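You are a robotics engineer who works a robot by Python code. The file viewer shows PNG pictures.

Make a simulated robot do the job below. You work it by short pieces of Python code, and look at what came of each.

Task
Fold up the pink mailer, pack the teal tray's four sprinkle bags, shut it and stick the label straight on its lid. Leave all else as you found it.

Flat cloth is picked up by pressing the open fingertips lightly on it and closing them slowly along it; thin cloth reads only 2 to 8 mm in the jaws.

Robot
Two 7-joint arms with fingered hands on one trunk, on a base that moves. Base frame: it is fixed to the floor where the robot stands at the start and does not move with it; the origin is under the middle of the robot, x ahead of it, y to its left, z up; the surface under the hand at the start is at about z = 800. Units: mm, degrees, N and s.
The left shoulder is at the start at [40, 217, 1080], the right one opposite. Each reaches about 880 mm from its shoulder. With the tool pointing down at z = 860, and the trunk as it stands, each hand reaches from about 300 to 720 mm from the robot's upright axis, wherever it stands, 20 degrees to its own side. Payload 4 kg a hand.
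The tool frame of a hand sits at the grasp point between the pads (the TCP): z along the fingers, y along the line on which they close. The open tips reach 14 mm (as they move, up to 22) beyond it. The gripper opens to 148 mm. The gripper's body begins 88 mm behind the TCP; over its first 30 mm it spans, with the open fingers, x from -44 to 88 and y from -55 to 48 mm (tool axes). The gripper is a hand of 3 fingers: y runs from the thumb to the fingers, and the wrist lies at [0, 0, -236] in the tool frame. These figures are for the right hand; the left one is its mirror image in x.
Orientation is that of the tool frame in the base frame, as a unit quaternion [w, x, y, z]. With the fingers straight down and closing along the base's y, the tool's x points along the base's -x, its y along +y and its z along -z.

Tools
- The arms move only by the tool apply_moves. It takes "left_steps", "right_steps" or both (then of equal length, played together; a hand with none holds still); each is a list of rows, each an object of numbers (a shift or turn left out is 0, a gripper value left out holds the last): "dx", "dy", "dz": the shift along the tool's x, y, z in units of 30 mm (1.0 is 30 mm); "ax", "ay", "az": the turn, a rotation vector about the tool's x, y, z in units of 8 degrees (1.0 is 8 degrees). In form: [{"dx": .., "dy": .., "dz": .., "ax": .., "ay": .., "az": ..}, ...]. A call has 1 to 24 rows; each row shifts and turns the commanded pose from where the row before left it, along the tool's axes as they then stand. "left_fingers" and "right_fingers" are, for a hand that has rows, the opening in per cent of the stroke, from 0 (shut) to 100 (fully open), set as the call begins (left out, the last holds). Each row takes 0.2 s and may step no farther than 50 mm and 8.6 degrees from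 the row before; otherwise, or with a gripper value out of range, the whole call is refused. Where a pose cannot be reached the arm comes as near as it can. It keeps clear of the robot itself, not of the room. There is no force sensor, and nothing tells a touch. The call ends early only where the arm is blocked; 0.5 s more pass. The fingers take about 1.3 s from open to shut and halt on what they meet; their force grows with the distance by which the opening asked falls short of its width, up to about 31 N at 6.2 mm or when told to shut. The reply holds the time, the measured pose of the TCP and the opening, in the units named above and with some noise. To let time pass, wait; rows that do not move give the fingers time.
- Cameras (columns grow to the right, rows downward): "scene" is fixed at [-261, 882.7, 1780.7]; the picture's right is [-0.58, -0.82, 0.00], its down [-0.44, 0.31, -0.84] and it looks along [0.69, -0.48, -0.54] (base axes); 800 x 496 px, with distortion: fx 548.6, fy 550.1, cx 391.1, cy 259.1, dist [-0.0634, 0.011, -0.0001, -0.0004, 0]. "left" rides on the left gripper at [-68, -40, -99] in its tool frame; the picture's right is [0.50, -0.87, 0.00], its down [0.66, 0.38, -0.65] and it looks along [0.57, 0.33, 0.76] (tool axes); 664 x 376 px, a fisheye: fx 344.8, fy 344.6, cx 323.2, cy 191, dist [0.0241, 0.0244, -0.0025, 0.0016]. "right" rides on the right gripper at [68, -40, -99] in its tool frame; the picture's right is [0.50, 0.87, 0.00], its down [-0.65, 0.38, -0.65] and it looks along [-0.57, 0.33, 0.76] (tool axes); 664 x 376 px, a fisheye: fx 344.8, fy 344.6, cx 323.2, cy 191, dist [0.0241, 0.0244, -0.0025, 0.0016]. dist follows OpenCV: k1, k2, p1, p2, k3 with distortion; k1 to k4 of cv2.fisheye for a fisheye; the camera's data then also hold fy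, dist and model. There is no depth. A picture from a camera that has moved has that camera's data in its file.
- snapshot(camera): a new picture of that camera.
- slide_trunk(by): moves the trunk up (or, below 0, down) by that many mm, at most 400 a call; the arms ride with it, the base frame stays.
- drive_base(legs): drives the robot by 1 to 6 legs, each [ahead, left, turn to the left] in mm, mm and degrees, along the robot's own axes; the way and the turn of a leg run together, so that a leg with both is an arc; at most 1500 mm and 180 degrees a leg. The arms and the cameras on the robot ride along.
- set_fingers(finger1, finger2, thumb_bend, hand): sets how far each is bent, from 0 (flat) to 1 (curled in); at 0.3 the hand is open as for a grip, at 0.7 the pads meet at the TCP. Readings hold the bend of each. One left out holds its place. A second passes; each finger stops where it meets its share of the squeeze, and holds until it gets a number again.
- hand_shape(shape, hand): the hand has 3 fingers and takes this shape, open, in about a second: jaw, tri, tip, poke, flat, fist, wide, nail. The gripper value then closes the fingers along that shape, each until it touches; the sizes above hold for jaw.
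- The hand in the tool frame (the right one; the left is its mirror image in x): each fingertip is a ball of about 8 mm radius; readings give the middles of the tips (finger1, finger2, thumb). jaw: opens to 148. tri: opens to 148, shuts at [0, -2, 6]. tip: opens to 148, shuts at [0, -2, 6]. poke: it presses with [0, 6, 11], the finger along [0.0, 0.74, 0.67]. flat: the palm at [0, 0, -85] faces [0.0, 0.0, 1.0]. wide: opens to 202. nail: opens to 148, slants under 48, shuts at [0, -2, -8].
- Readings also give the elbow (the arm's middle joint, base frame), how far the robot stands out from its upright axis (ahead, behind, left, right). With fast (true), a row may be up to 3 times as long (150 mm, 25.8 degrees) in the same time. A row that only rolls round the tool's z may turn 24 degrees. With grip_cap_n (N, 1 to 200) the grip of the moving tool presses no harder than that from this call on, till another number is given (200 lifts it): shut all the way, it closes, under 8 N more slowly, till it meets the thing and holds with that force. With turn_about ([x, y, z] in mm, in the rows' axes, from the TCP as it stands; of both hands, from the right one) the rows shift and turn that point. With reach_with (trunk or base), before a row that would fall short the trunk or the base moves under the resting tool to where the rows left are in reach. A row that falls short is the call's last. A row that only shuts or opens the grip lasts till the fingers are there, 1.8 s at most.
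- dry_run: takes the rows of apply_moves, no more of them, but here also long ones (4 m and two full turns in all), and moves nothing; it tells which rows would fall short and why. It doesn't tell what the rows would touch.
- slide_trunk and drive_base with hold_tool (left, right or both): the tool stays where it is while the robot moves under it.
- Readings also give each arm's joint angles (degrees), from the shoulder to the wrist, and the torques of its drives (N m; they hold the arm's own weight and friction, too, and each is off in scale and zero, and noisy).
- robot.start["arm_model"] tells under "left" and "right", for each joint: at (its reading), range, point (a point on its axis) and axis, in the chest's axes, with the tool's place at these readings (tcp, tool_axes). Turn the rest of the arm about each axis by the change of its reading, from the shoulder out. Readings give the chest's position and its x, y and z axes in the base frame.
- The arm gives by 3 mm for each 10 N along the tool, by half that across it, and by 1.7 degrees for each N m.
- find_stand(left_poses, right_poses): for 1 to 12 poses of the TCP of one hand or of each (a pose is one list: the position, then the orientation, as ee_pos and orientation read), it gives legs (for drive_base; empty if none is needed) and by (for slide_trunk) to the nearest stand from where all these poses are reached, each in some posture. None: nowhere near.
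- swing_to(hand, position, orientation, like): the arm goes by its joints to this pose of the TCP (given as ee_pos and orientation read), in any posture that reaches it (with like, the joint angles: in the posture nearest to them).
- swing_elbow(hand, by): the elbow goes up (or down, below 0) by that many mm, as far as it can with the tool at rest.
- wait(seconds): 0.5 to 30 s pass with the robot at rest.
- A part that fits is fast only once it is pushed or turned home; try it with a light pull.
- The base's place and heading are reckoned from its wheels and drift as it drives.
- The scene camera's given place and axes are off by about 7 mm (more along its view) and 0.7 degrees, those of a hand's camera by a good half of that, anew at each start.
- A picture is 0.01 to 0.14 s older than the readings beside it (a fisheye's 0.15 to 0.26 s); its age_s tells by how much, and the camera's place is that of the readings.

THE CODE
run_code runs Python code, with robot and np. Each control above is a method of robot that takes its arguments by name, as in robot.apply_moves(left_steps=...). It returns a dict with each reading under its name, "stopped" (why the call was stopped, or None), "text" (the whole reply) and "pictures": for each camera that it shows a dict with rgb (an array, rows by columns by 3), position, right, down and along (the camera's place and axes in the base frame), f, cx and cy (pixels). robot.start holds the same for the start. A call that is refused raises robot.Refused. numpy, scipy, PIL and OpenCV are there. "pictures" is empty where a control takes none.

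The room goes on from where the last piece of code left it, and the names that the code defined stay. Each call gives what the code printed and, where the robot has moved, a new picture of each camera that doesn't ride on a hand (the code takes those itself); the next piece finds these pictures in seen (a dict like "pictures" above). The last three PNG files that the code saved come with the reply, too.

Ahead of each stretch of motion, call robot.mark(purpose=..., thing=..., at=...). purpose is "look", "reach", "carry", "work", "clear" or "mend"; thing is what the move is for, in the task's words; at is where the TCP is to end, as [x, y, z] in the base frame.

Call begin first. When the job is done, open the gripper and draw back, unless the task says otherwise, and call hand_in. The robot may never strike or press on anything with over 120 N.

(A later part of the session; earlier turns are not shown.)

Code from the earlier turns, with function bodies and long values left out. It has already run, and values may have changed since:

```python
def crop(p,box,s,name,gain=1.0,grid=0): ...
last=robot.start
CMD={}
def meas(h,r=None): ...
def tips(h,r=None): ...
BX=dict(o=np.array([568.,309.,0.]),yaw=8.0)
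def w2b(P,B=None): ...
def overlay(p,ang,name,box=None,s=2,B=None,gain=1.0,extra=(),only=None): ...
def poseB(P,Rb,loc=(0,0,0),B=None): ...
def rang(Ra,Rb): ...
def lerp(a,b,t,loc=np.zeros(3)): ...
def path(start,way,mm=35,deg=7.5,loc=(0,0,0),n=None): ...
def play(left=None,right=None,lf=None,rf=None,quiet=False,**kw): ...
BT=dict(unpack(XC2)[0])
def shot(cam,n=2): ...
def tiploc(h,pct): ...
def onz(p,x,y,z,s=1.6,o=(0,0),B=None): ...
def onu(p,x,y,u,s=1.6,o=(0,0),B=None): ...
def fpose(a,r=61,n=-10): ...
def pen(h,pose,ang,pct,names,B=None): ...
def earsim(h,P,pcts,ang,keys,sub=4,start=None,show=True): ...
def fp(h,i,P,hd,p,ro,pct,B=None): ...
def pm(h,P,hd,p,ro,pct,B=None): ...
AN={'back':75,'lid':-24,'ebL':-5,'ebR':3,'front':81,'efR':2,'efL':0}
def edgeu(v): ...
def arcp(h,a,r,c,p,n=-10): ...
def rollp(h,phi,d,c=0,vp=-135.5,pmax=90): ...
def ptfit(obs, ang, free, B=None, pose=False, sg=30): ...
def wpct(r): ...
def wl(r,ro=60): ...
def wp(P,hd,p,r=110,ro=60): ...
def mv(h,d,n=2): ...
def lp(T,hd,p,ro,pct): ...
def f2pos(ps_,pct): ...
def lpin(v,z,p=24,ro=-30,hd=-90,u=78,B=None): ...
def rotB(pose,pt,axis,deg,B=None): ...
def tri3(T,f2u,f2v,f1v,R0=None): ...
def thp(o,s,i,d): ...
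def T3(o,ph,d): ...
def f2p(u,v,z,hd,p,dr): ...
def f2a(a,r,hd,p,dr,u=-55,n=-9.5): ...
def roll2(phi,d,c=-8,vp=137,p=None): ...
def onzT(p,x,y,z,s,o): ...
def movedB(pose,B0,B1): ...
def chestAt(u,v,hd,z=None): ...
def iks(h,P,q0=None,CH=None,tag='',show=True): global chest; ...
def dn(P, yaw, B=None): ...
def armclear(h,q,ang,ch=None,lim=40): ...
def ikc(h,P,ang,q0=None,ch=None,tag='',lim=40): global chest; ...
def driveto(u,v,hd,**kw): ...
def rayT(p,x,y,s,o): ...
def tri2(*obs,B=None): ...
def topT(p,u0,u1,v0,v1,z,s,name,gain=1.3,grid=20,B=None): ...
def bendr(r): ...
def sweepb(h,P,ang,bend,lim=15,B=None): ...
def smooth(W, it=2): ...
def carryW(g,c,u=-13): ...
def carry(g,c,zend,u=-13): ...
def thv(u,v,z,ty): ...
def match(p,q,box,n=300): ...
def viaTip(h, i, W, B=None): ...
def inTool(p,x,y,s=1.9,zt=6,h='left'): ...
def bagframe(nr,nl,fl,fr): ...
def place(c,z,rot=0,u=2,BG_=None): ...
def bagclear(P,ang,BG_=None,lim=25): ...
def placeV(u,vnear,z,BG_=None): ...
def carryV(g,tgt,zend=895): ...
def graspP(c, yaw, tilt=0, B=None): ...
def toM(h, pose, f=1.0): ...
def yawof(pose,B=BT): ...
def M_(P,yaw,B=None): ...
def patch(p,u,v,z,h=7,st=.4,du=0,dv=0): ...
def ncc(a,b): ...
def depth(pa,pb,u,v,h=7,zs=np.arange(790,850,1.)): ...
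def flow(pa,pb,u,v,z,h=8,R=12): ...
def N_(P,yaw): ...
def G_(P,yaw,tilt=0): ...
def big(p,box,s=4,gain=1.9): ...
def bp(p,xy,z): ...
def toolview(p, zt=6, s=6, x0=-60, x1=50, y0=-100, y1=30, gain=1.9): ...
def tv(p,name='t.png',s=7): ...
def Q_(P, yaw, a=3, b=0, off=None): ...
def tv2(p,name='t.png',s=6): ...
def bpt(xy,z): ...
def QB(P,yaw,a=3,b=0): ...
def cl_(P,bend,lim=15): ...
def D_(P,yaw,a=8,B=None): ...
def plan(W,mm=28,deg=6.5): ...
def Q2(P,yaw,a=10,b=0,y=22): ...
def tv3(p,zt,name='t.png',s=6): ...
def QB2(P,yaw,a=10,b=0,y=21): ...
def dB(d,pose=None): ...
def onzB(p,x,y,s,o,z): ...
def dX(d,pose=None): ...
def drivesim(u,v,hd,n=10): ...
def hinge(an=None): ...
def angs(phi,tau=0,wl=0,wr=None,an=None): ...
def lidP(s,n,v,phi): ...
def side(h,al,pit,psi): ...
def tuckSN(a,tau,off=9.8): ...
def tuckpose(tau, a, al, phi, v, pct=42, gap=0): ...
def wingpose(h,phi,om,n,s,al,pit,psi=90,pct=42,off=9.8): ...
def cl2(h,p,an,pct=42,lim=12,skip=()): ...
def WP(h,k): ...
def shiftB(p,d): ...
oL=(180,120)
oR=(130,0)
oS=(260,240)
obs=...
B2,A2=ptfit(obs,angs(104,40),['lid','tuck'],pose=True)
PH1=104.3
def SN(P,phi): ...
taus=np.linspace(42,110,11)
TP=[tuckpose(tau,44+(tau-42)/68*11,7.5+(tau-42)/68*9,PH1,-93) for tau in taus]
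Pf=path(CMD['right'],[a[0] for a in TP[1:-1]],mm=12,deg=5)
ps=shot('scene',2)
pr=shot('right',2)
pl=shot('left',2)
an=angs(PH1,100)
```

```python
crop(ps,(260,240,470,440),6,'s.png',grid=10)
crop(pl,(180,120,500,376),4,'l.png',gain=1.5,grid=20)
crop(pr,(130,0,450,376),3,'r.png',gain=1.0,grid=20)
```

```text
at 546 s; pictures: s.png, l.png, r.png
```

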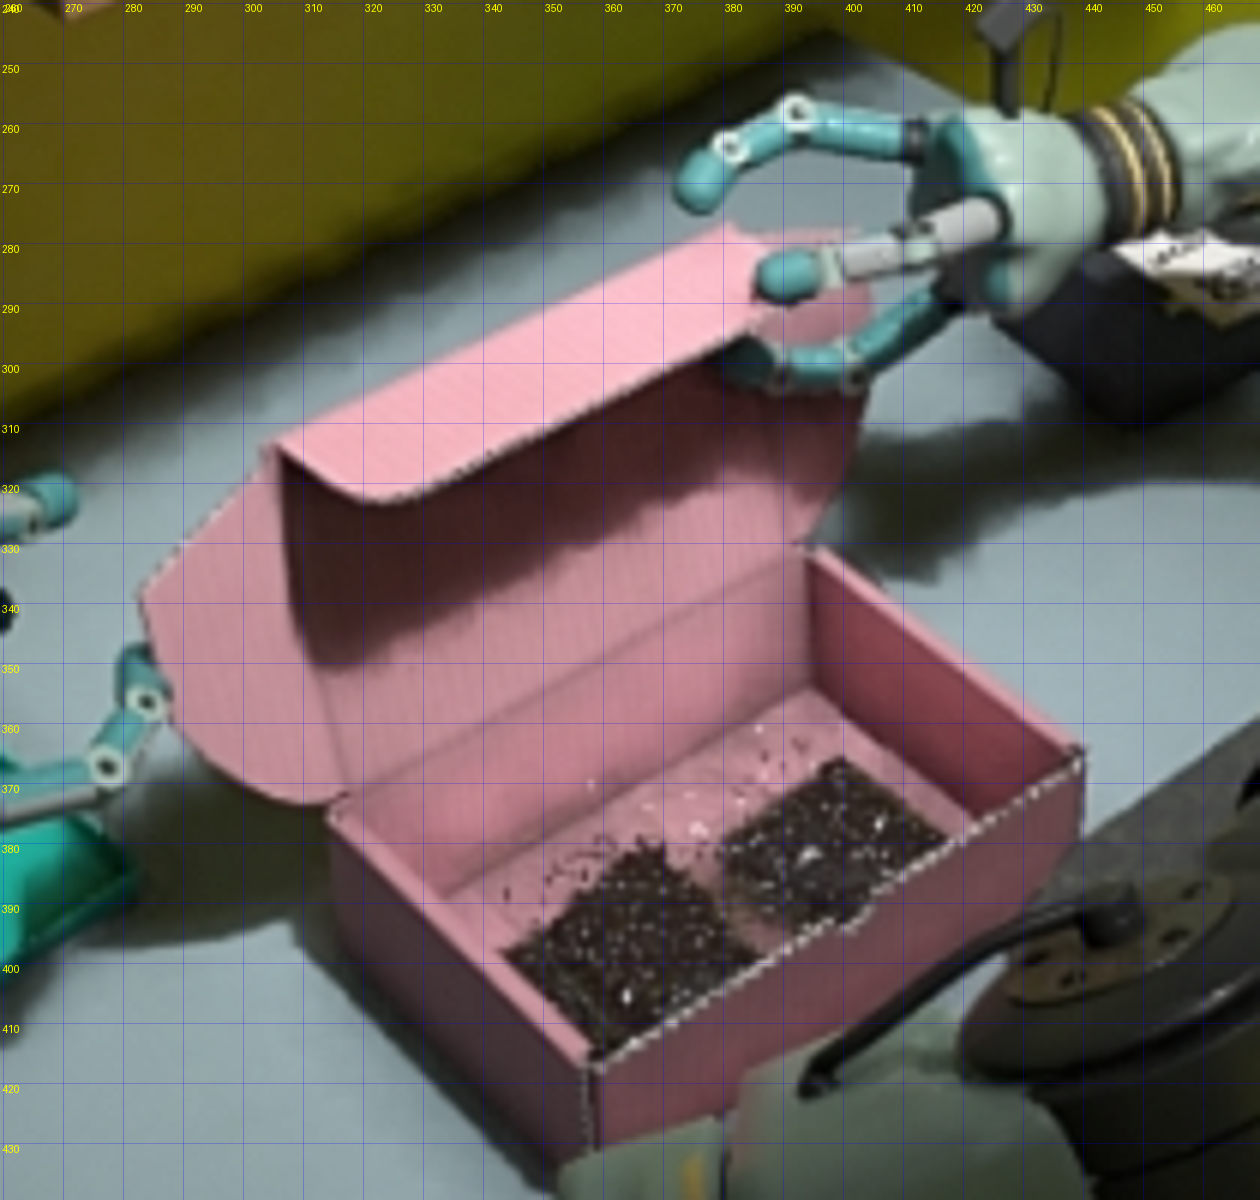

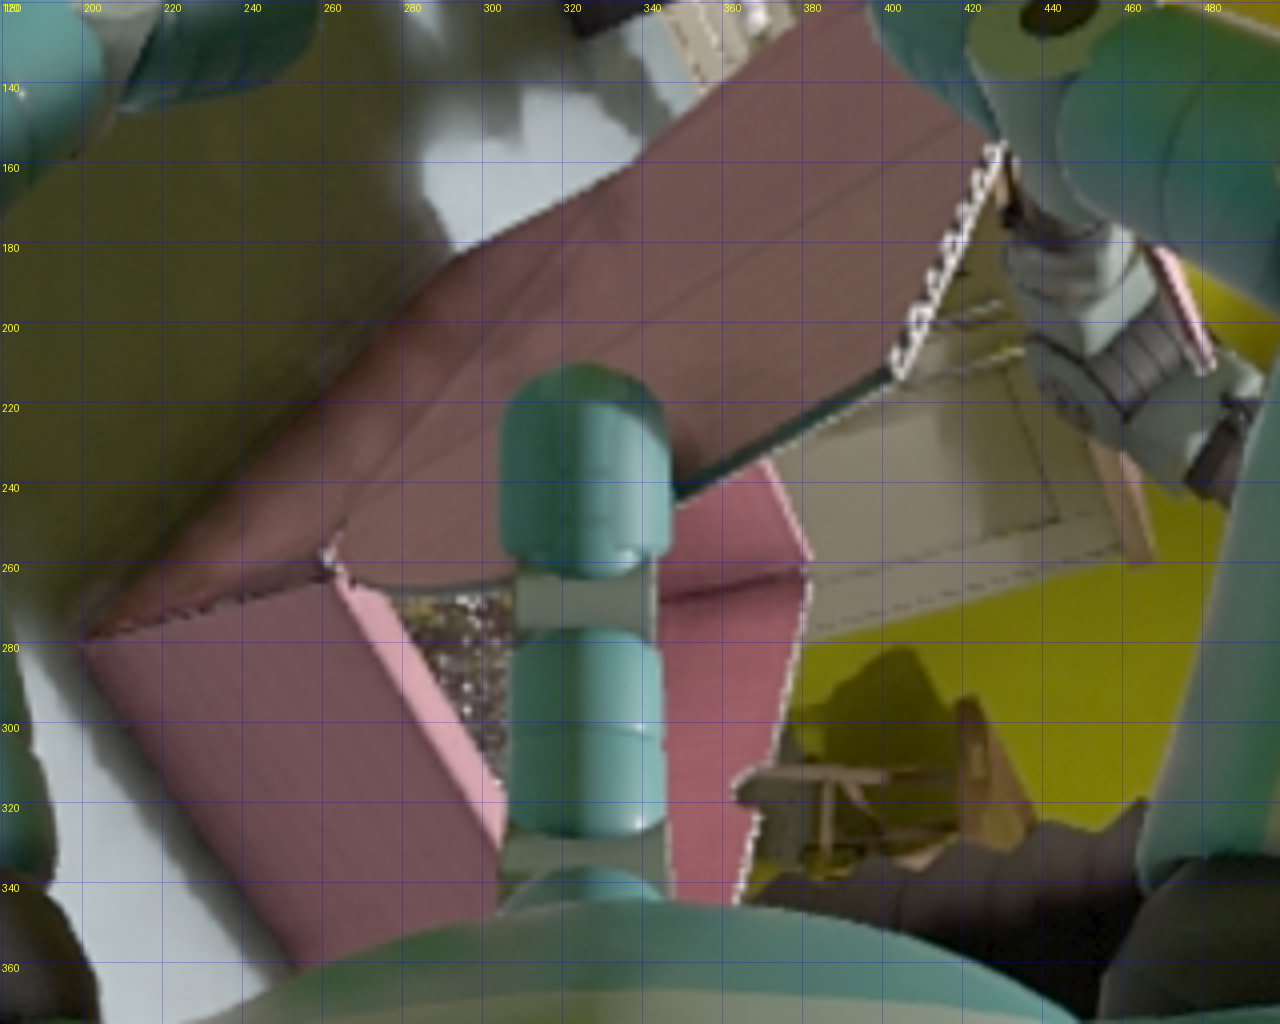

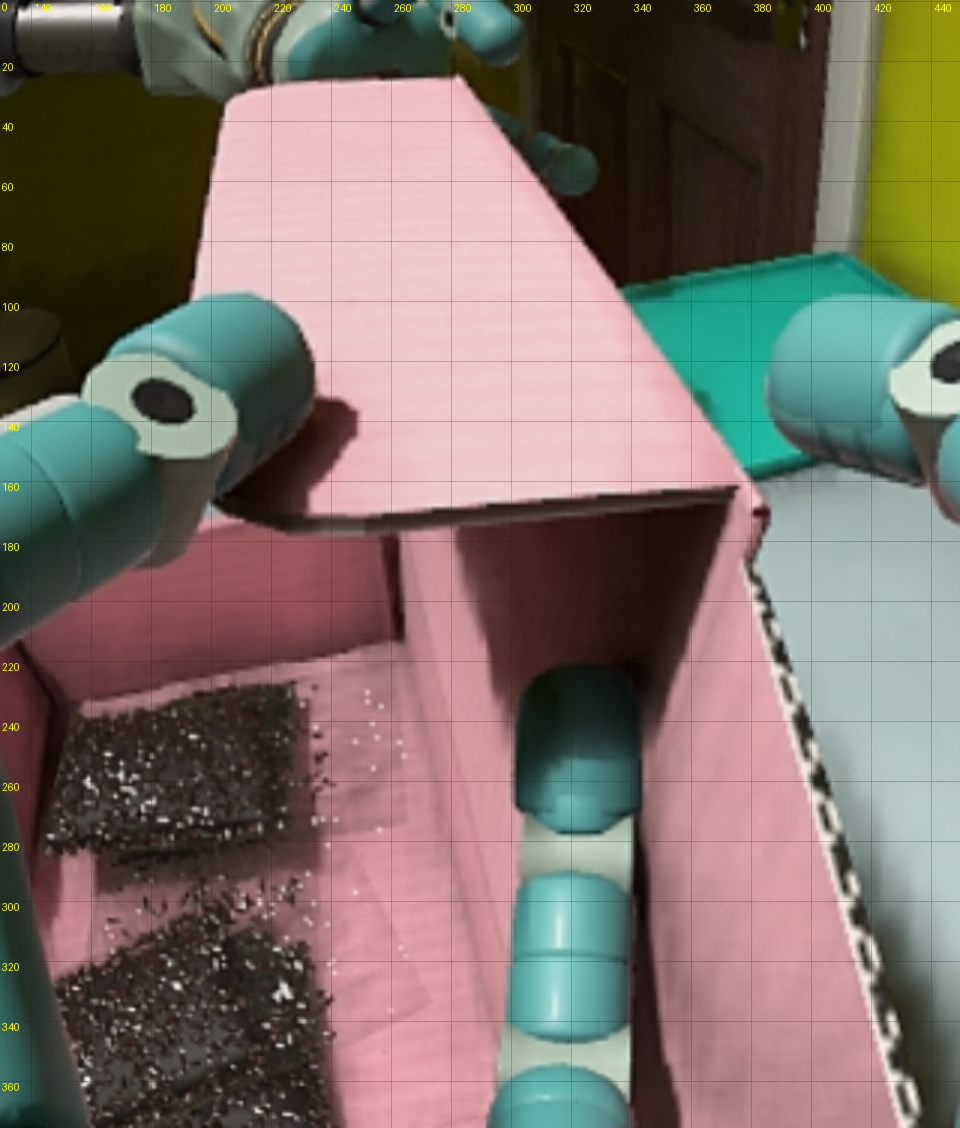

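```python
obs=[(pl,'wL',(281,177),(897,377),4,oL),(pl,'front',(-153.5,-120),(811,566),4,oL),(pl,'back',(152.5,120),(328,562),4,oL),(pl,'floor',(80,124.5),(82,645),4,oL),(pl,'floor',(80,-124.5),(460,252),4,oL),(pl,'front',(-143,0),(732,792),4,oL),(pl,'tuck',(378,88),(1208,370),4,oL),
(pr,'tuck',(378,88),(225,104),3,oR),(pr,'tuck',(308.5,108),(456,77),3,oR),(pr,'tuck',(308.5,-108),(738,492),3,oR),(pr,'lid',(308.5,-113),(760,510),3,oR),(pr,'floor',(78.5,115.5),(404,640),3,oR),
(ps,'front',(-153.5,-120),(1078,755),6,oS),(ps,'front',(-153.5,120),(590,1066),6,oS),(ps,'wL',(281,177),(140,596),6,oS),(ps,'lid',(308.5,113),(266,448),6,oS),(ps,'back',(152.5,-120),(806,544),6,oS),(ps,'tuck',(378,88),(416,497),6,oS)]
B2,A2=ptfit(obs,angs(101,95),['lid','tuck','wL'],pose=True)
print(180-A2['back']-A2['lid'],w2b(B2['o'],BT),B2['yaw']-BT['yaw'])
overlay(ps,A2,'os.png',(240,215,480,435),5,B=B2)
overlay(pr,A2,'or.png',(0,0,664,376),2,gain=1.0,B=B2)
overlay(pl,A2,'ol.png',(0,0,664,376),2,gain=1.5,B=B2)
```

```text
[ 5.9 -0.3 -1.4] {'lid': -9.6, 'tuck': 96.8, 'wL': 3.1} [[2.0, -1.2], [-0.4, 2.6], [0.3, -1.5], [-1.9, 2.0], [-0.5, 0.8], [-0.8, 0.4], [1.4, 4.8], [-2.0, -0.7], [2.3, 0.3], [2.2, -0.9], [0.2, 1.4], [1.8, 0.4], [1.4, 1.2], [1.1, 0.9], [-1.1, -0.8], [-0.5, 0.3], [0.6, 1.3], [1.6, 0.1]]
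103.1766933686763 [-38.4  52.2   0. ] -3.8375842402687566
at 546 s; pictures: os.png, or.png, ol.png
```

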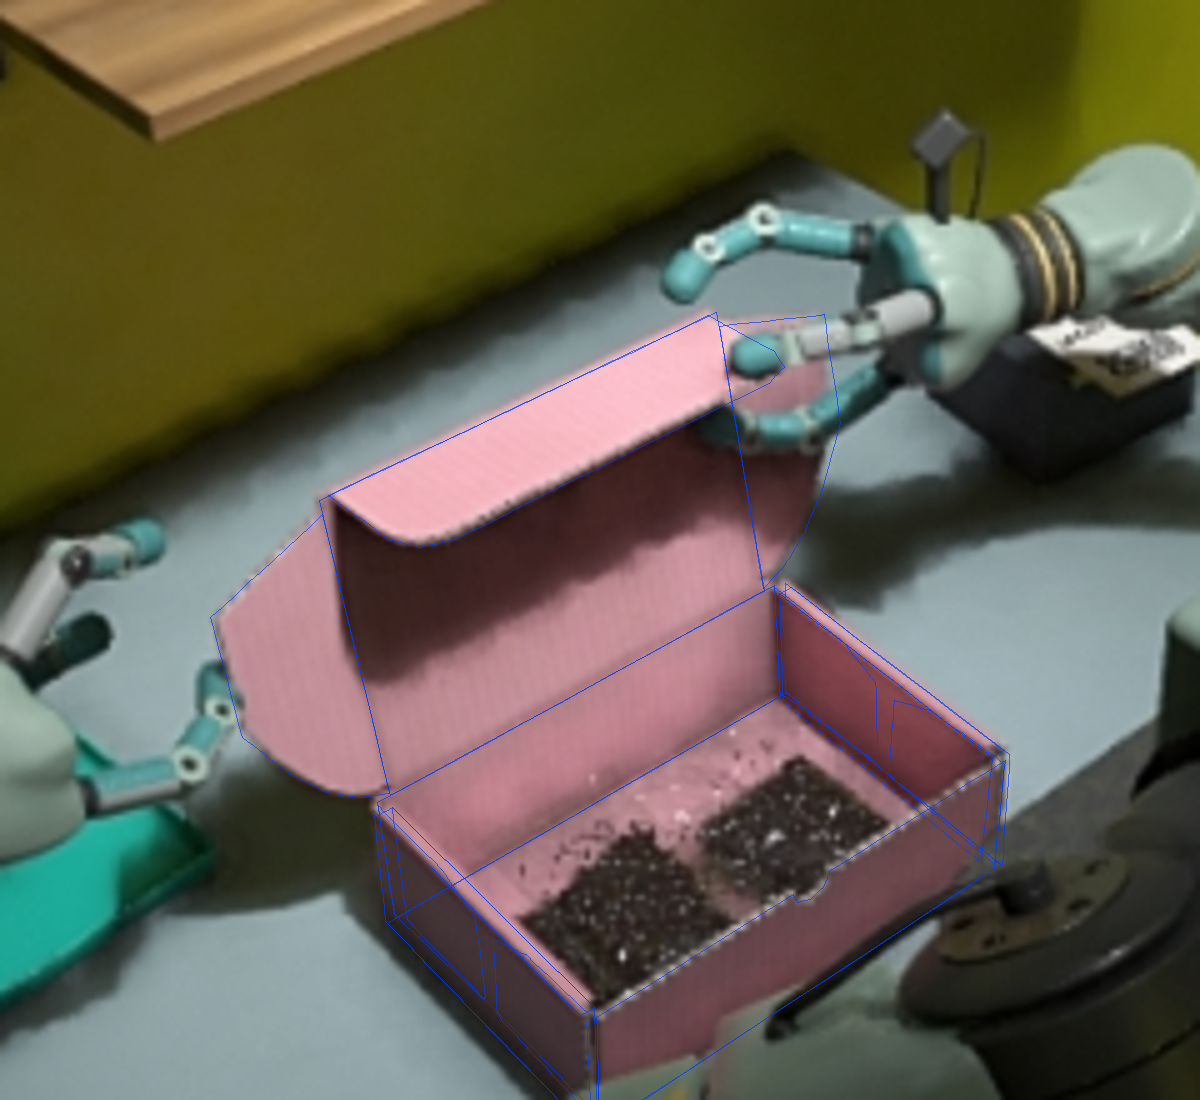

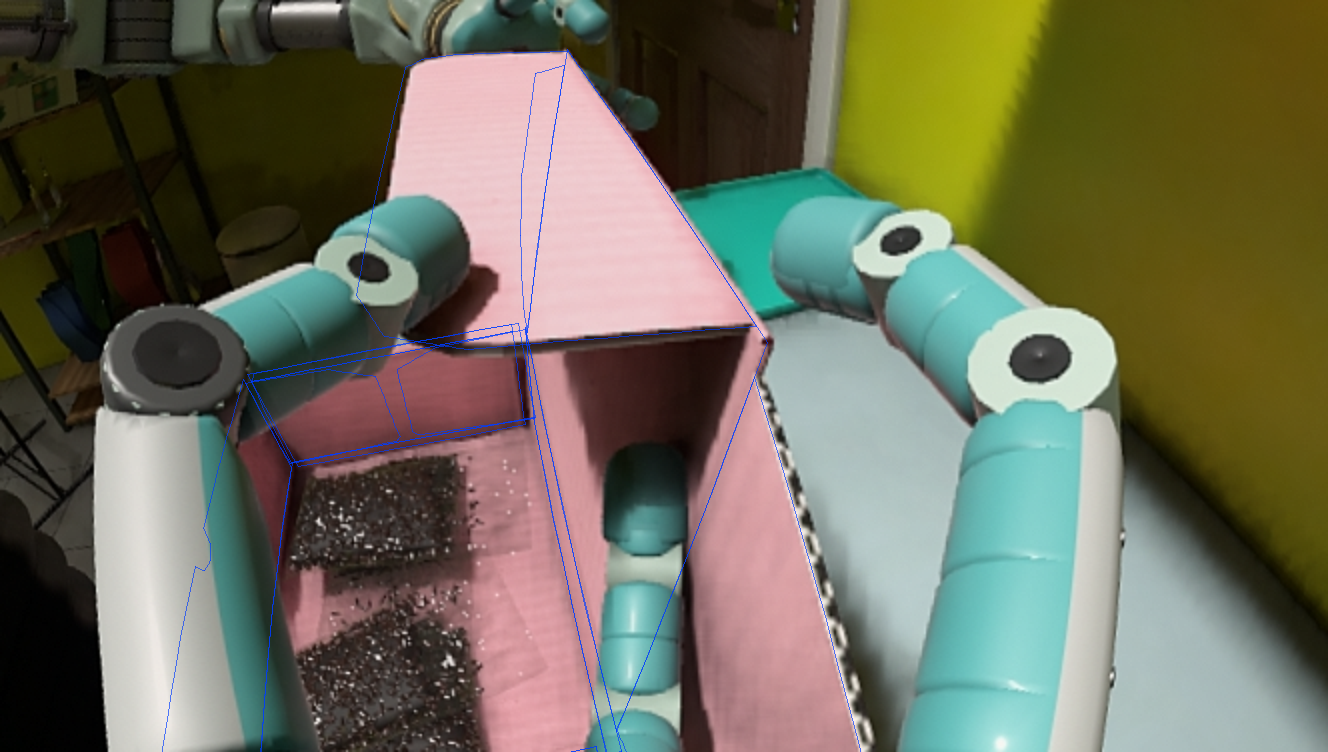

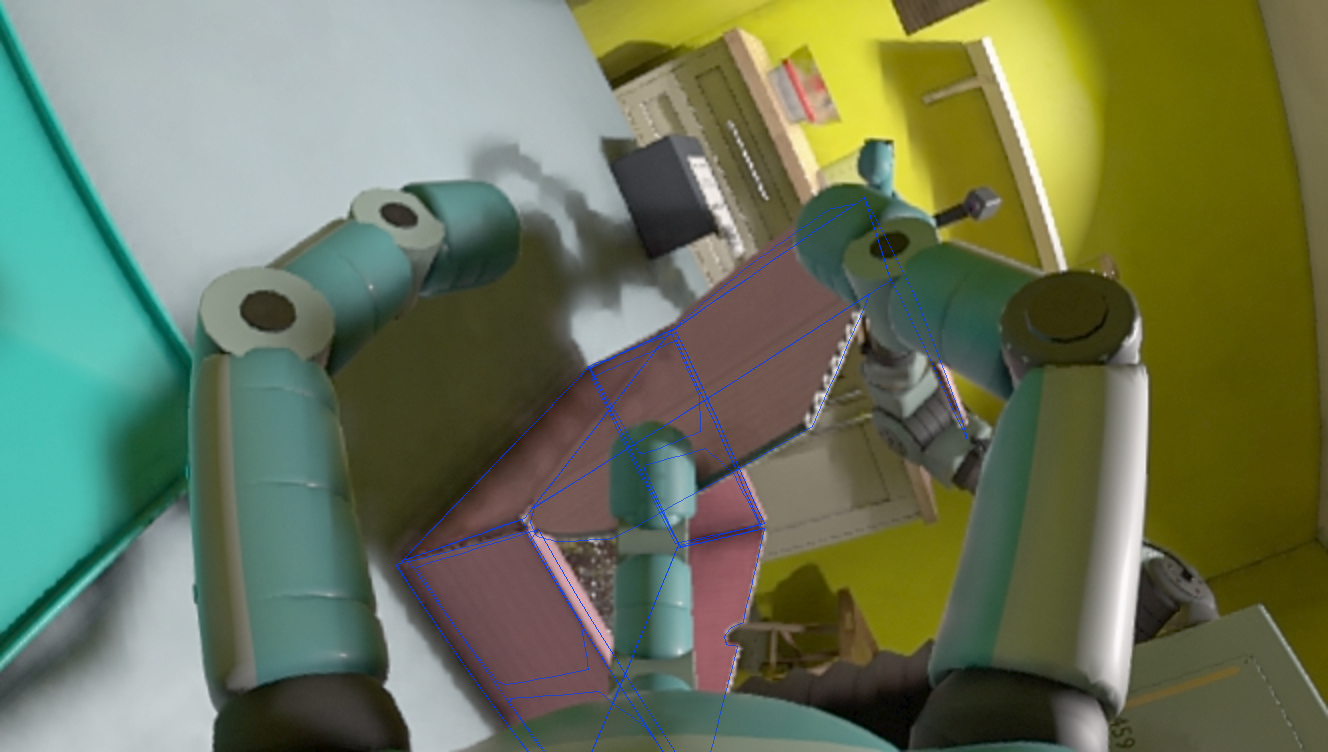

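```python
BX.update(B2);AN['lid']=float(A2['lid']);PH1=103.2
for h in('right','left'):
    for t in w2b(tips(h)):print(h,SN(t,PH1))
print(w2b(CMD['left'][0]),w2b(meas('left')[0]),cl2('left',meas('left'),angs(PH1,97,3,0),lim=10))
WK=[(105,0,50,98,20,5,20),(100,12,51,98,20,5,17),(93,28,51,98,20,5,13.5),(84,48,50,97,20,5,10.5),(77,70,47,96,20,5,9.8),(72,88,44,94,20,7,9.8),(66,96,43,93,18,10,9.8),(55,97,43,93,14,20,9.8),(45,97,43,93,10,30,9.8),(33,96,44,93,6,35,9.8)]
for h in('left','right'):
    P=[WP(h,k) for k in WK]
    for k,p in zip(WK,P):print(h,k[:2],w2b(p[0]).round(),cl2(h,p,angs(k[0],53,k[1]),lim=6))
    ikc(h,path(P[0],P[1:]),AN)
```

```text
right [ 169.1  -10.5 -103.8]
right [107.6   5.9 -96.7]
right [156.6  54.3 -86.7]
left [106.  -67.3 203.1]
left [ 91.5  -8.4 176.8]
left [156.2 -26.1 184.9]
[145.2 191.7 978.1] [142.1 194.  981.2] {'f22~wL': -4, 'f2T~wL': 2}
left (105, 0) [160. 179. 983.] {'f21~wL': -1, 'f22~wL': -5}
left (100, 12) [138. 182. 989.] {'f21~wL': 4, 'f22~wL': -3}
left (93, 28) [108. 180. 992.] {'f22~wL': -2, 'f2T~wL': 4}
left (84, 48) [ 75. 170. 986.] {'f22~wL': 0, 'f2T~wL': 2}
left (77, 70) [ 53. 154. 978.] {'f22~wL': 2, 'f2T~wL': 1}
left (72, 88) [ 45. 139. 969.] {'f22~wL': 4, 'f2T~wL': 1}
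left (66, 96) [ 38. 131. 961.] {'th2~lid': 6, 'thT~lid': 4, 'f22~wL': 5, 'f2T~wL': 1, 'th2~wL': 6, 'thT~wL': 4}
left (55, 97) [ 28. 125. 945.] {'f22~wL': 5, 'f2T~wL': 1}
left (45, 97) [ 22. 119. 928.] {'f22~wL': 5, 'f2T~wL': 1}
left (33, 96) [ 16. 115. 906.] {'f1T~lid': 6, 'f1T~wL': 4, 'f22~wL': 5, 'f2T~wL': 1, 'f12~oL': 6, 'f1T~oL': 3, 'f22~oL': 4, 'f2T~oL': 5, 'f12~sL': 6, 'f1T~sL': 3, 'f22~sL': 4, 'f2T~sL': 3, 'f1T~iL': 6, 'f22~iL': 6, 'f2T~iL': 4}
 left 9 worst 0.0 marg 41 q4 75..103 [ 62.  55. -77. 101. -74.  55. -78.] elb [-225.  472. 1085.] {}
right (105, 0) [ 160. -179.  983.] {'f21~wR': -1, 'f22~wR': -5}
right (100, 12) [ 138. -182.  989.] {'f21~wR': 4, 'f22~wR': -3}
right (93, 28) [ 108. -180.  992.] {'f22~wR': -2, 'f2T~wR': 5}
right (84, 48) [  75. -170.  986.] {'f22~wR': 0, 'f2T~wR': 2}
right (77, 70) [  53. -154.  978.] {'f22~wR': 2, 'f2T~wR': 1}
right (72, 88) [  45. -139.  969.] {'f22~wR': 4, 'f2T~wR': 1}
right (66, 96) [  38. -131.  961.] {'th2~lid': 6, 'thT~lid': 4, 'f22~wR': 5, 'f2T~wR': 1, 'th2~wR': 6, 'thT~wR': 4}
right (55, 97) [  28. -125.  945.] {'f22~wR': 5, 'f2T~wR': 1}
right (45, 97) [  22. -119.  928.] {'f22~wR': 5, 'f2T~wR': 1}
right (33, 96) [  16. -115.  906.] {'f1T~lid': 6, 'f1T~wR': 4, 'f22~wR': 5, 'f2T~wR': 1, 'f12~oR': 6, 'f1T~oR': 3, 'f22~oR': 4, 'f2T~oR': 5, 'f12~sR': 6, 'f1T~sR': 3, 'f22~sR': 4, 'f2T~sR': 3, 'f1T~iR': 6, 'f22~iR': 6, 'f2T~iR': 4}
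 right 9 worst 0.0 marg 34 q4 87..110 [ 65.  54. -83. 108. -81.  43. -60.] elb [-178. -521. 1089.] {}
at 546 s; pictures: none, as the robot has not moved
```

```python
u1=tuckpose(80,52,13,104,-92,gap=1)[0];u2=tuckpose(55,48,10,105,-94,gap=4)[0]
T2=tiploc('right',42)[1]
f2=lambda p:w2b(p[0]+p[1]@T2)
u3=poseB(f2(u2)+[-3,-55,3],side('right',12,0,118),T2)
u4=poseB(lidP(125,12,-196,106),side('right',16,2,105),T2)
u5=poseB(lidP(108,-30,-200,106),side('right',20,5,94),T2)
rw=shiftB(WP('right',WK[0]),[7,-2,0])
Pa=path(CMD['right'],[u1,u2],mm=14,deg=6.5)
Pb=path(u2,smooth([u2,u3,u4,u5,rw])[1:],mm=25,deg=6)
print(len(Pa),len(Pb))
for p in Pa:print(cl2('right',p,angs(104,53),lim=4))
for p in Pb:print(f2(p).round(),cl2('right',p,angs(105,53),lim=7),cl2('right',p,angs(109,53),lim=4))
ikc('right',Pa+Pb,AN)
lw=shiftB(WP('left',WK[0]),[2,2,0])
Pl=path(CMD['left'],[lerp(CMD['left'],shiftB(lw,[4,8,0]),.6),lw],n=len(Pb))
for p in Pl[::2]:print(cl2('left',p,angs(105,53),lim=4))
```

```text
5 8
{'f22~lid': 1, 'f2T~lid': 2, 'f22~wR': 3}
{'f22~lid': 1, 'f2T~lid': 2, 'th2~tuck': 1, 'thT~tuck': 1, 'f22~wR': 4}
{'f22~lid': 2, 'f2T~lid': 2, 'th2~tuck': -8, 'thT~tuck': -7}
{'f22~lid': 2, 'f2T~lid': 2, 'th2~tuck': -6, 'thT~tuck': -3}
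{'f22~lid': 3, 'f2T~lid': 3, 'th2~tuck': 3}
[ 103. -118. 1003.] {'thT~tuck': 7, 'f22~wR': 7, 'f2T~wR': 6} {'thT~tuck': 4}
[ 103. -141. 1004.] {} {}
[ 103. -164. 1002.] {'f22~wR': 7, 'f2T~wR': 6} {}
[ 107. -183.  998.] {'f2T~wR': 3} {}
[ 115. -195.  991.] {} {}
[ 130. -198.  979.] {} {}
[ 140. -188.  967.] {} {}
[ 136. -165.  963.] {'f21~wR': 2, 'f22~wR': 2} {'f21~wR': 1, 'f22~wR': -4}
 right 13 worst 0.0 marg 34 q4 74..93 [ 40.  38. -30.  76. -74.  66. -92.] elb [-187. -455.  976.] {}
{'f22~wL': -5, 'f2T~wL': 2}
{'f22~wL': -2}
{'f22~wL': 0}
{'f21~wL': 3, 'f22~wL': -2}
at 546 s; pictures: none, as the robot has not moved
```

```python
u4=poseB(lidP(128,15,-202,106),side('right',16,2,105),T2)
u5=poseB(lidP(108,-32,-203,106),side('right',20,5,94),T2)
Pb=path(u2,smooth([u2,u3,u4,u5,rw])[1:],mm=24,deg=6)
PR=Pa+Pb
Pl=[CMD['left']]*(len(PR)-4)+path(CMD['left'],[lerp(CMD['left'],shiftB(lw,[4,8,0]),.6),shiftB(lw,[2,0,0])],n=4)
robot.mark(purpose='reach',thing='side wings of the mailer lid',at=[float(x) for x in rw[0]])
ok=play(left=Pl,right=PR)
ps=shot('scene',2);pr=shot('right',2);pl=shot('left',2)
an=angs(106,53)
overlay(ps,an,'os.png',(240,215,480,435),5)
overlay(pr,an,'or.png',(0,0,664,376),2,gain=1.3)
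overlay(pl,an,'ol.png',(0,0,664,376),2,gain=1.5)
```

```text
left tcp_b [161.4 181.6 985.8] err [-2.1  1.   3.2] rot 0.1 q [57.3, 46.9, -63.6, 66.2, -39.5, 66.0, -113.8] open 62.9
right tcp_b [ 167.5 -180.6  983.7] err [ 1.  -0.   1.1] rot 0.4 q [50.4, 47.2, -55.3, 77.4, -44.4, 52.6, -102.8] open 61.9
at 551 s; pictures: scene, os.png, or.png, ol.png
```

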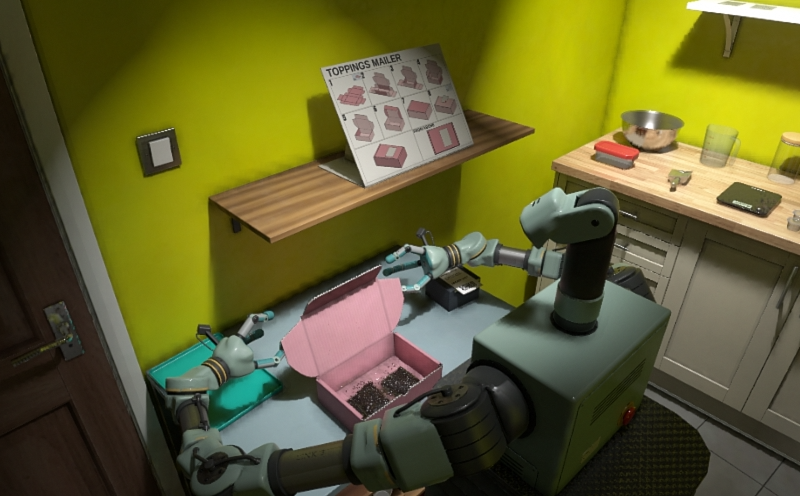

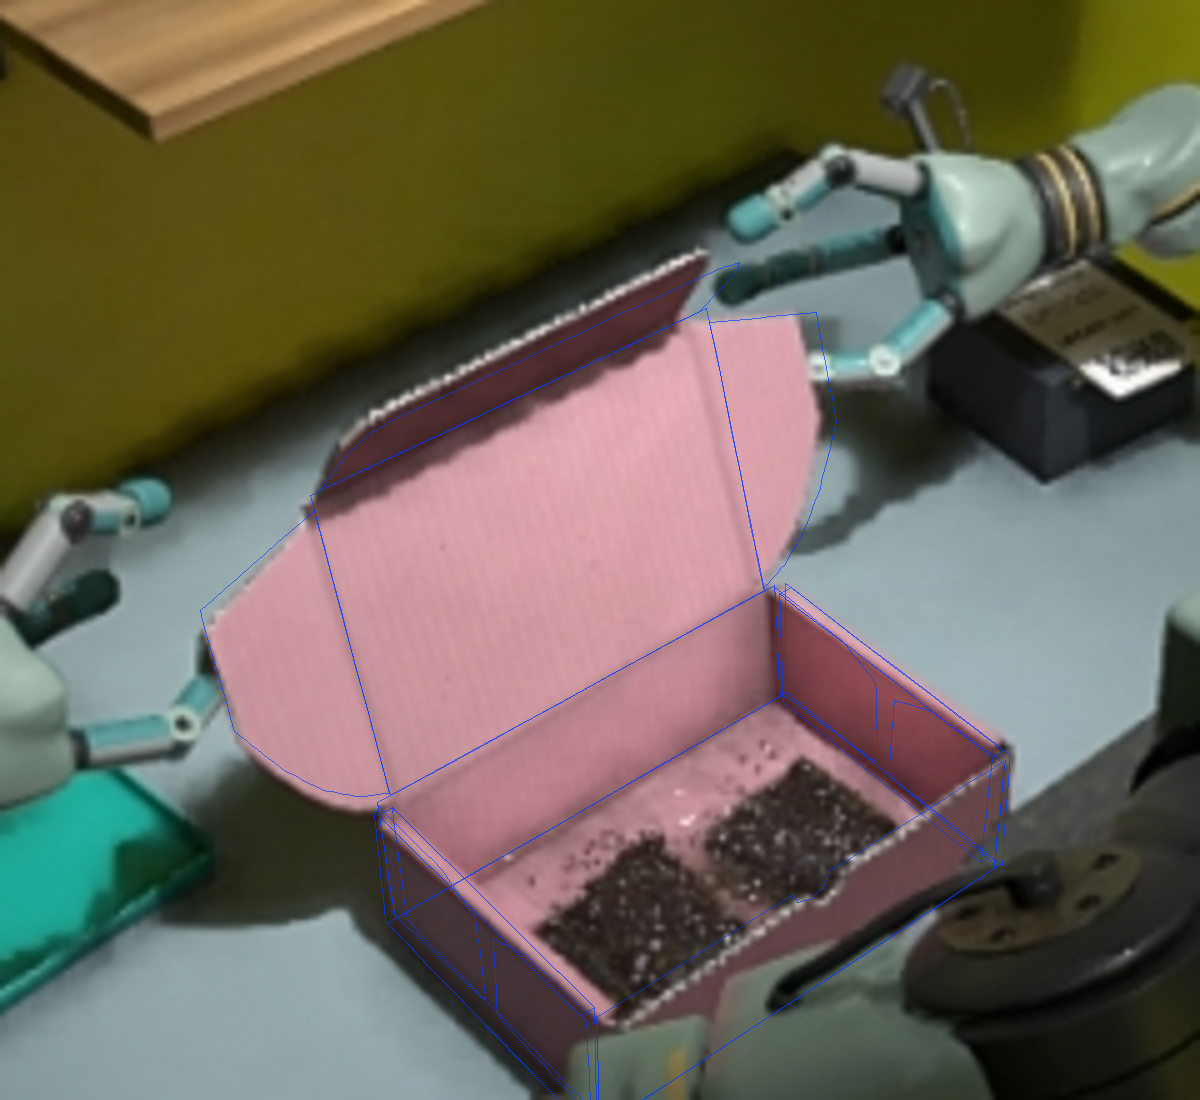

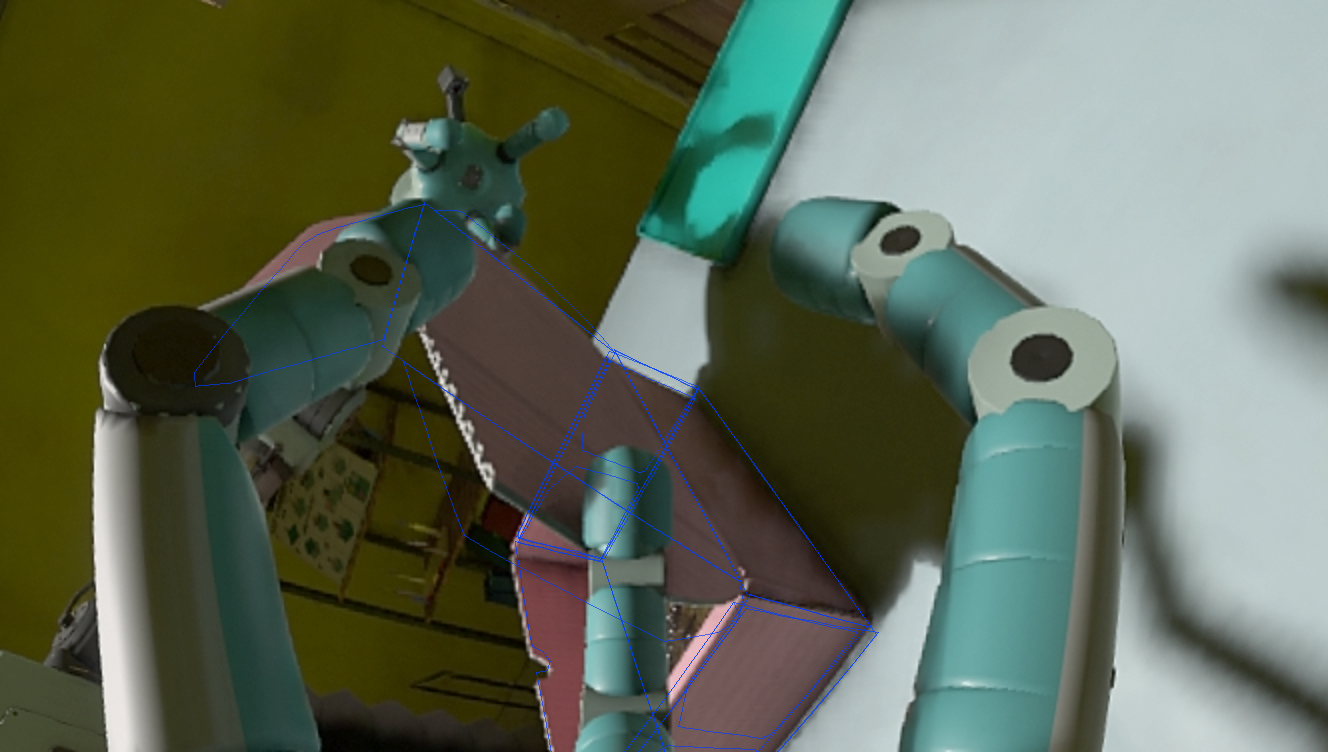

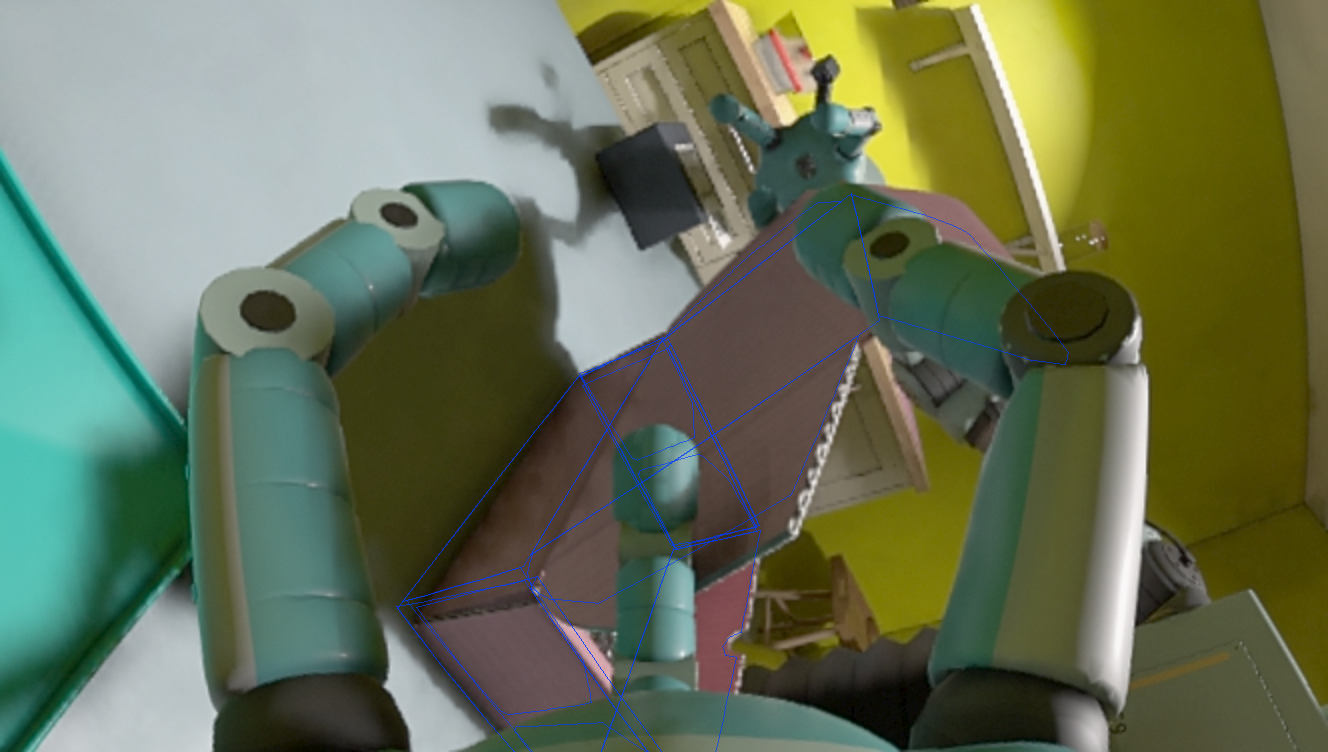

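```python
crop(ps,(260,240,470,440),6,'s.png',grid=10)
crop(pl,(180,120,500,376),4,'l.png',gain=1.5,grid=20)
crop(pr,(160,120,480,376),4,'r.png',gain=1.5,grid=20)
```

```text
at 551 s; pictures: s.png, l.png, r.png
```

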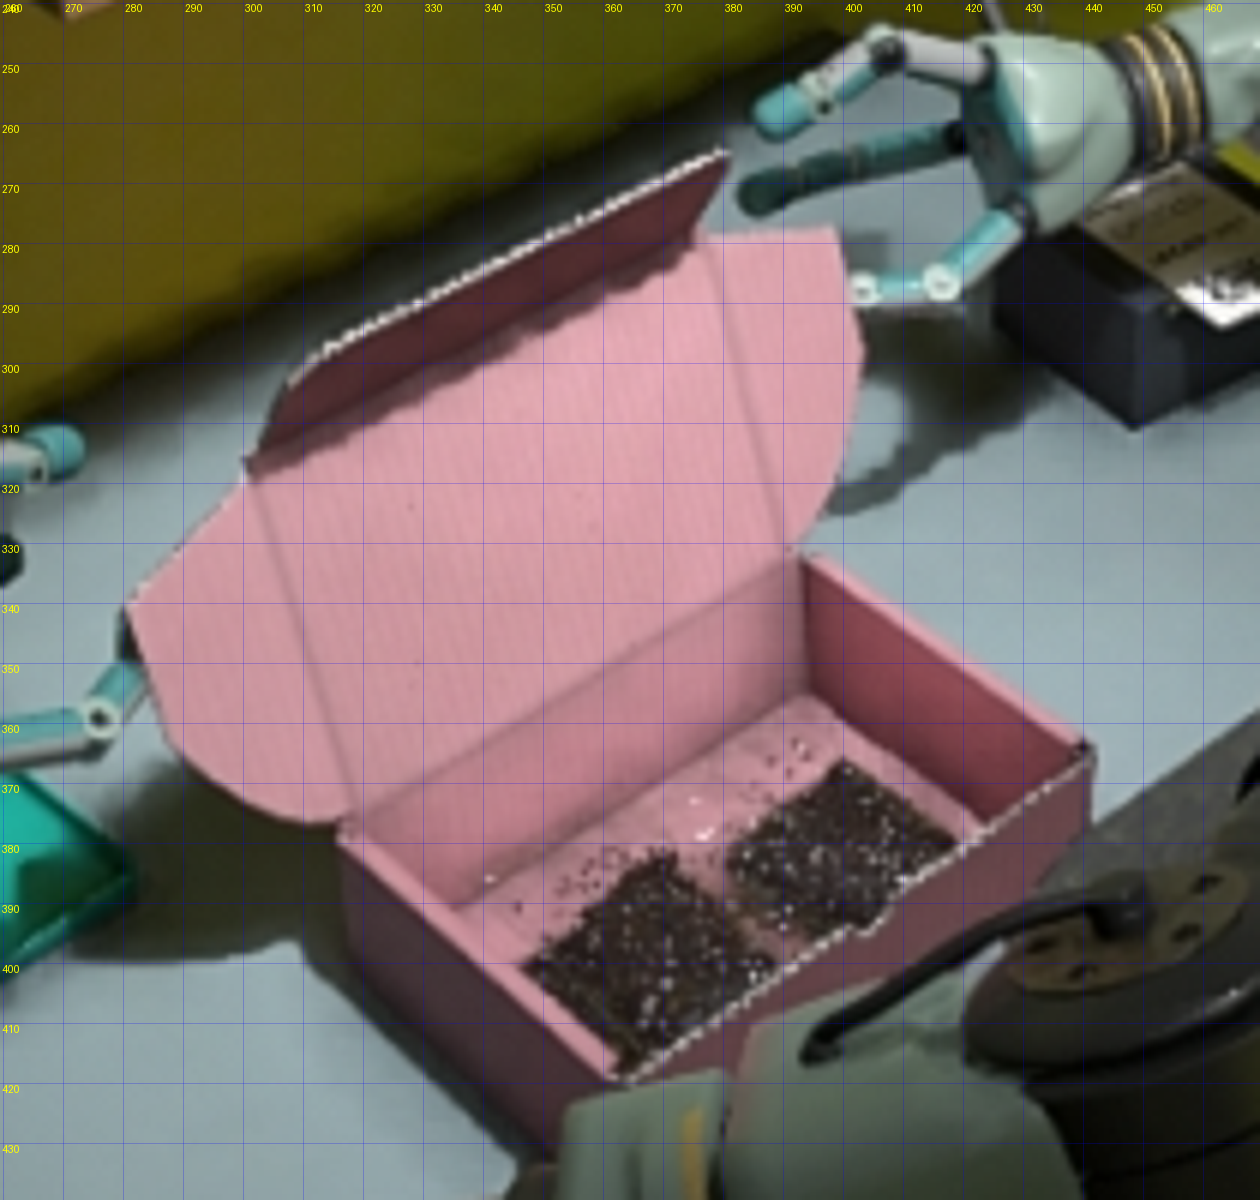

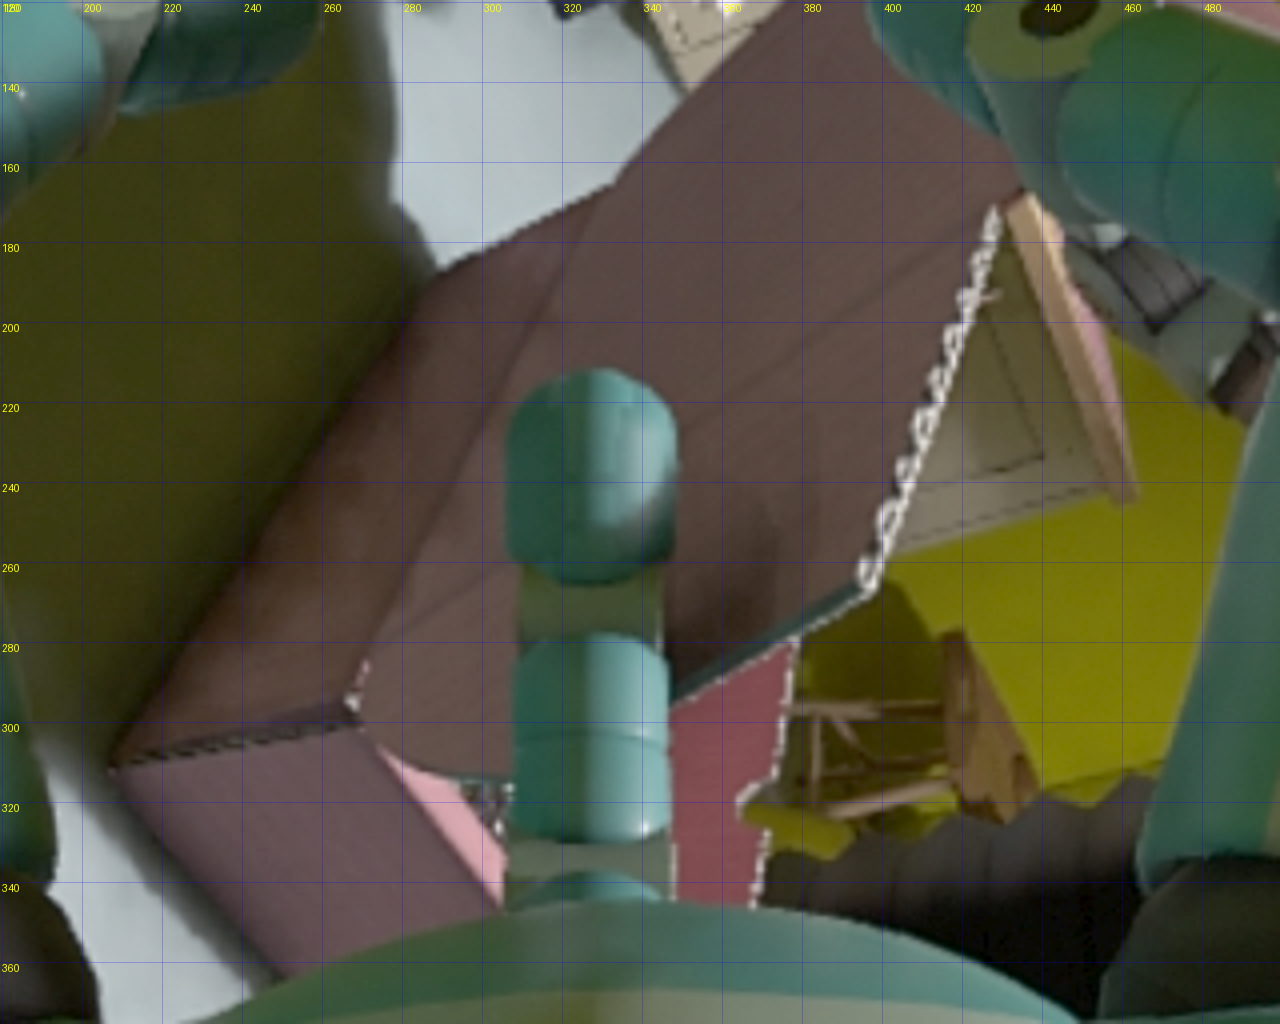

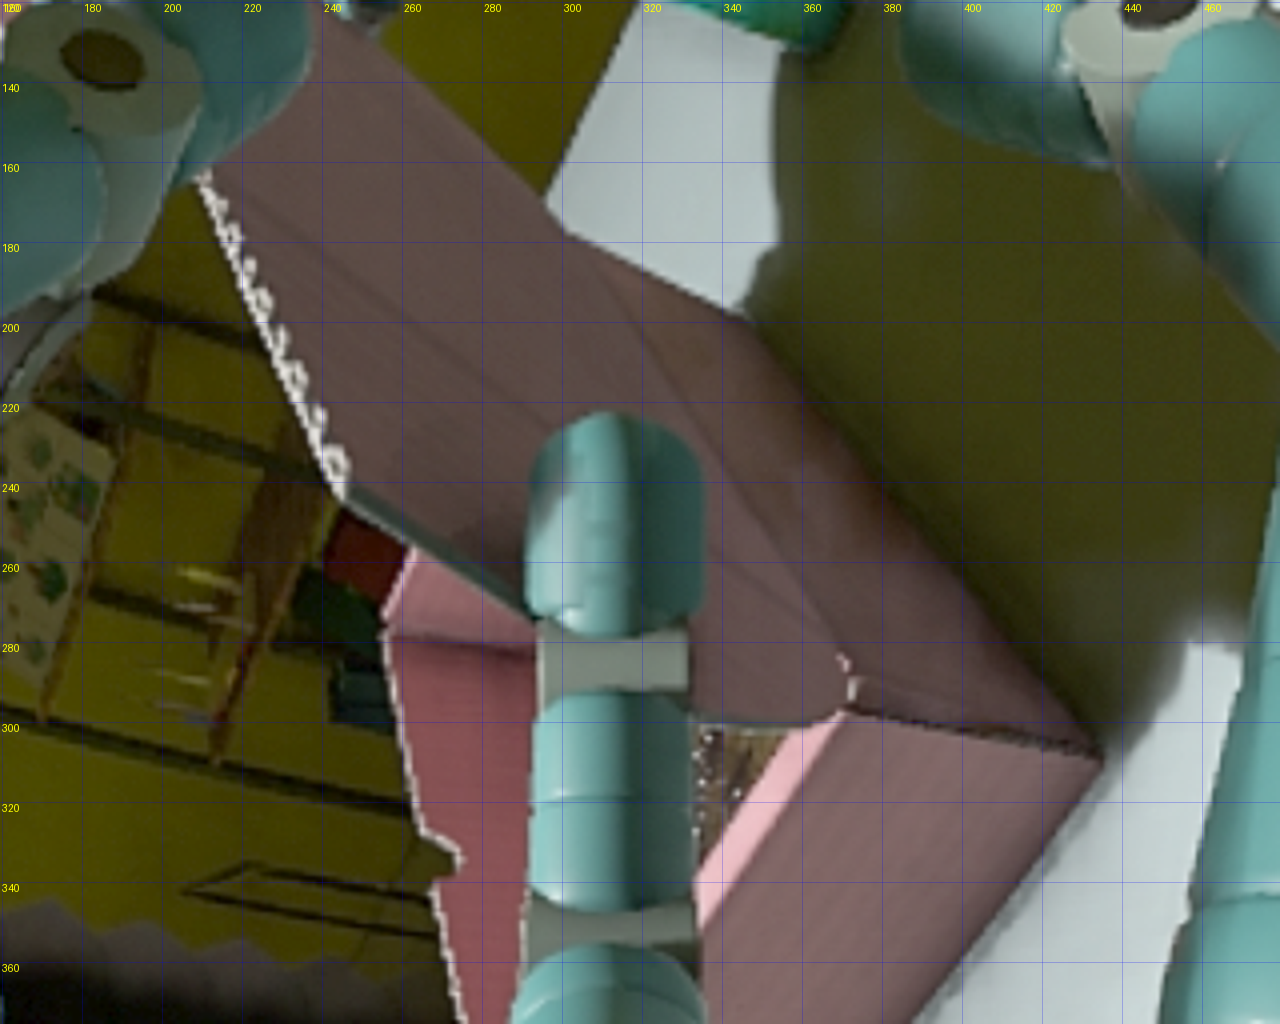

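```python
oR=(160,120)
obs=[(pl,'wL',(281,177),(868,594),4,oL),(pl,'back',(152.5,120),(350,706),4,oL),(pl,'floor',(80,124.5),(108,770),4,oL),(pl,'floor',(80,-124.5),(437,271),4,oL),(pl,'front',(-143,0),(740,808),4,oL),(pl,'back',(152.5,-120),(616,186),4,oL),
(pr,'wR',(281,-177),(342,497),4,oR),(pr,'back',(152.5,-120),(853,694),4,oR),(pr,'floor',(80,-124.5),(1104,762),4,oR),(pr,'floor',(80,124.5),(746,315),4,oR),(pr,'front',(-143,0),(462,858),4,oR),(pr,'front',(-153.5,120),(384,625),4,oR),(pr,'back',(152.5,120),(566,232),4,oR),
(ps,'front',(-153.5,-120),(1090,753),6,oS),(ps,'front',(-153.5,120),(618,1082),6,oS),(ps,'wL',(281,177),(126,606),6,oS),(ps,'lid',(308.5,113),(244,464),6,oS),(ps,'back',(152.5,-120),(802,552),6,oS),(ps,'wR',(281,-177),(834,228),6,oS),(ps,'tuck',(378,-88),(724,150),6,oS),(ps,'tuck',(378,88),(316,358),6,oS)]
B2,A2=ptfit(obs,angs(108,47),['lid','tuck','wL','wR'],pose=True)
print(180-A2['back']-A2['lid'],w2b(B2['o'],BT),B2['yaw']-BT['yaw'])
overlay(ps,A2,'os.png',(240,215,480,435),5,B=B2)
overlay(pr,A2,'or.png',(0,0,664,376),2,gain=1.3,B=B2)
overlay(pl,A2,'ol.png',(0,0,664,376),2,gain=1.5,B=B2)
```

```text
[-4.1 -0.6  2.6] {'lid': -16.1, 'tuck': 51.0, 'wL': 2.8, 'wR': 1.5} [[0.8, -0.6], [-0.9, -1.1], [-3.6, 2.2], [-0.5, -0.2], [-1.7, 1.1], [-3.2, 2.4], [-1.1, -1.1], [-0.0, -0.7], [1.6, 3.1], [-1.0, 0.2], [-1.2, 1.1], [-0.4, 1.1], [1.9, 2.2], [0.2, 0.4], [0.8, -0.2], [-1.1, -0.6], [-0.6, -1.2], [-0.1, 0.3], [-0.0, -0.9], [-2.0, 1.2], [4.2, -2.6]]
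109.69272869600844 [-42.6  51.9   0. ] -1.230622331098009
at 551 s; pictures: os.png, or.png, ol.png
```

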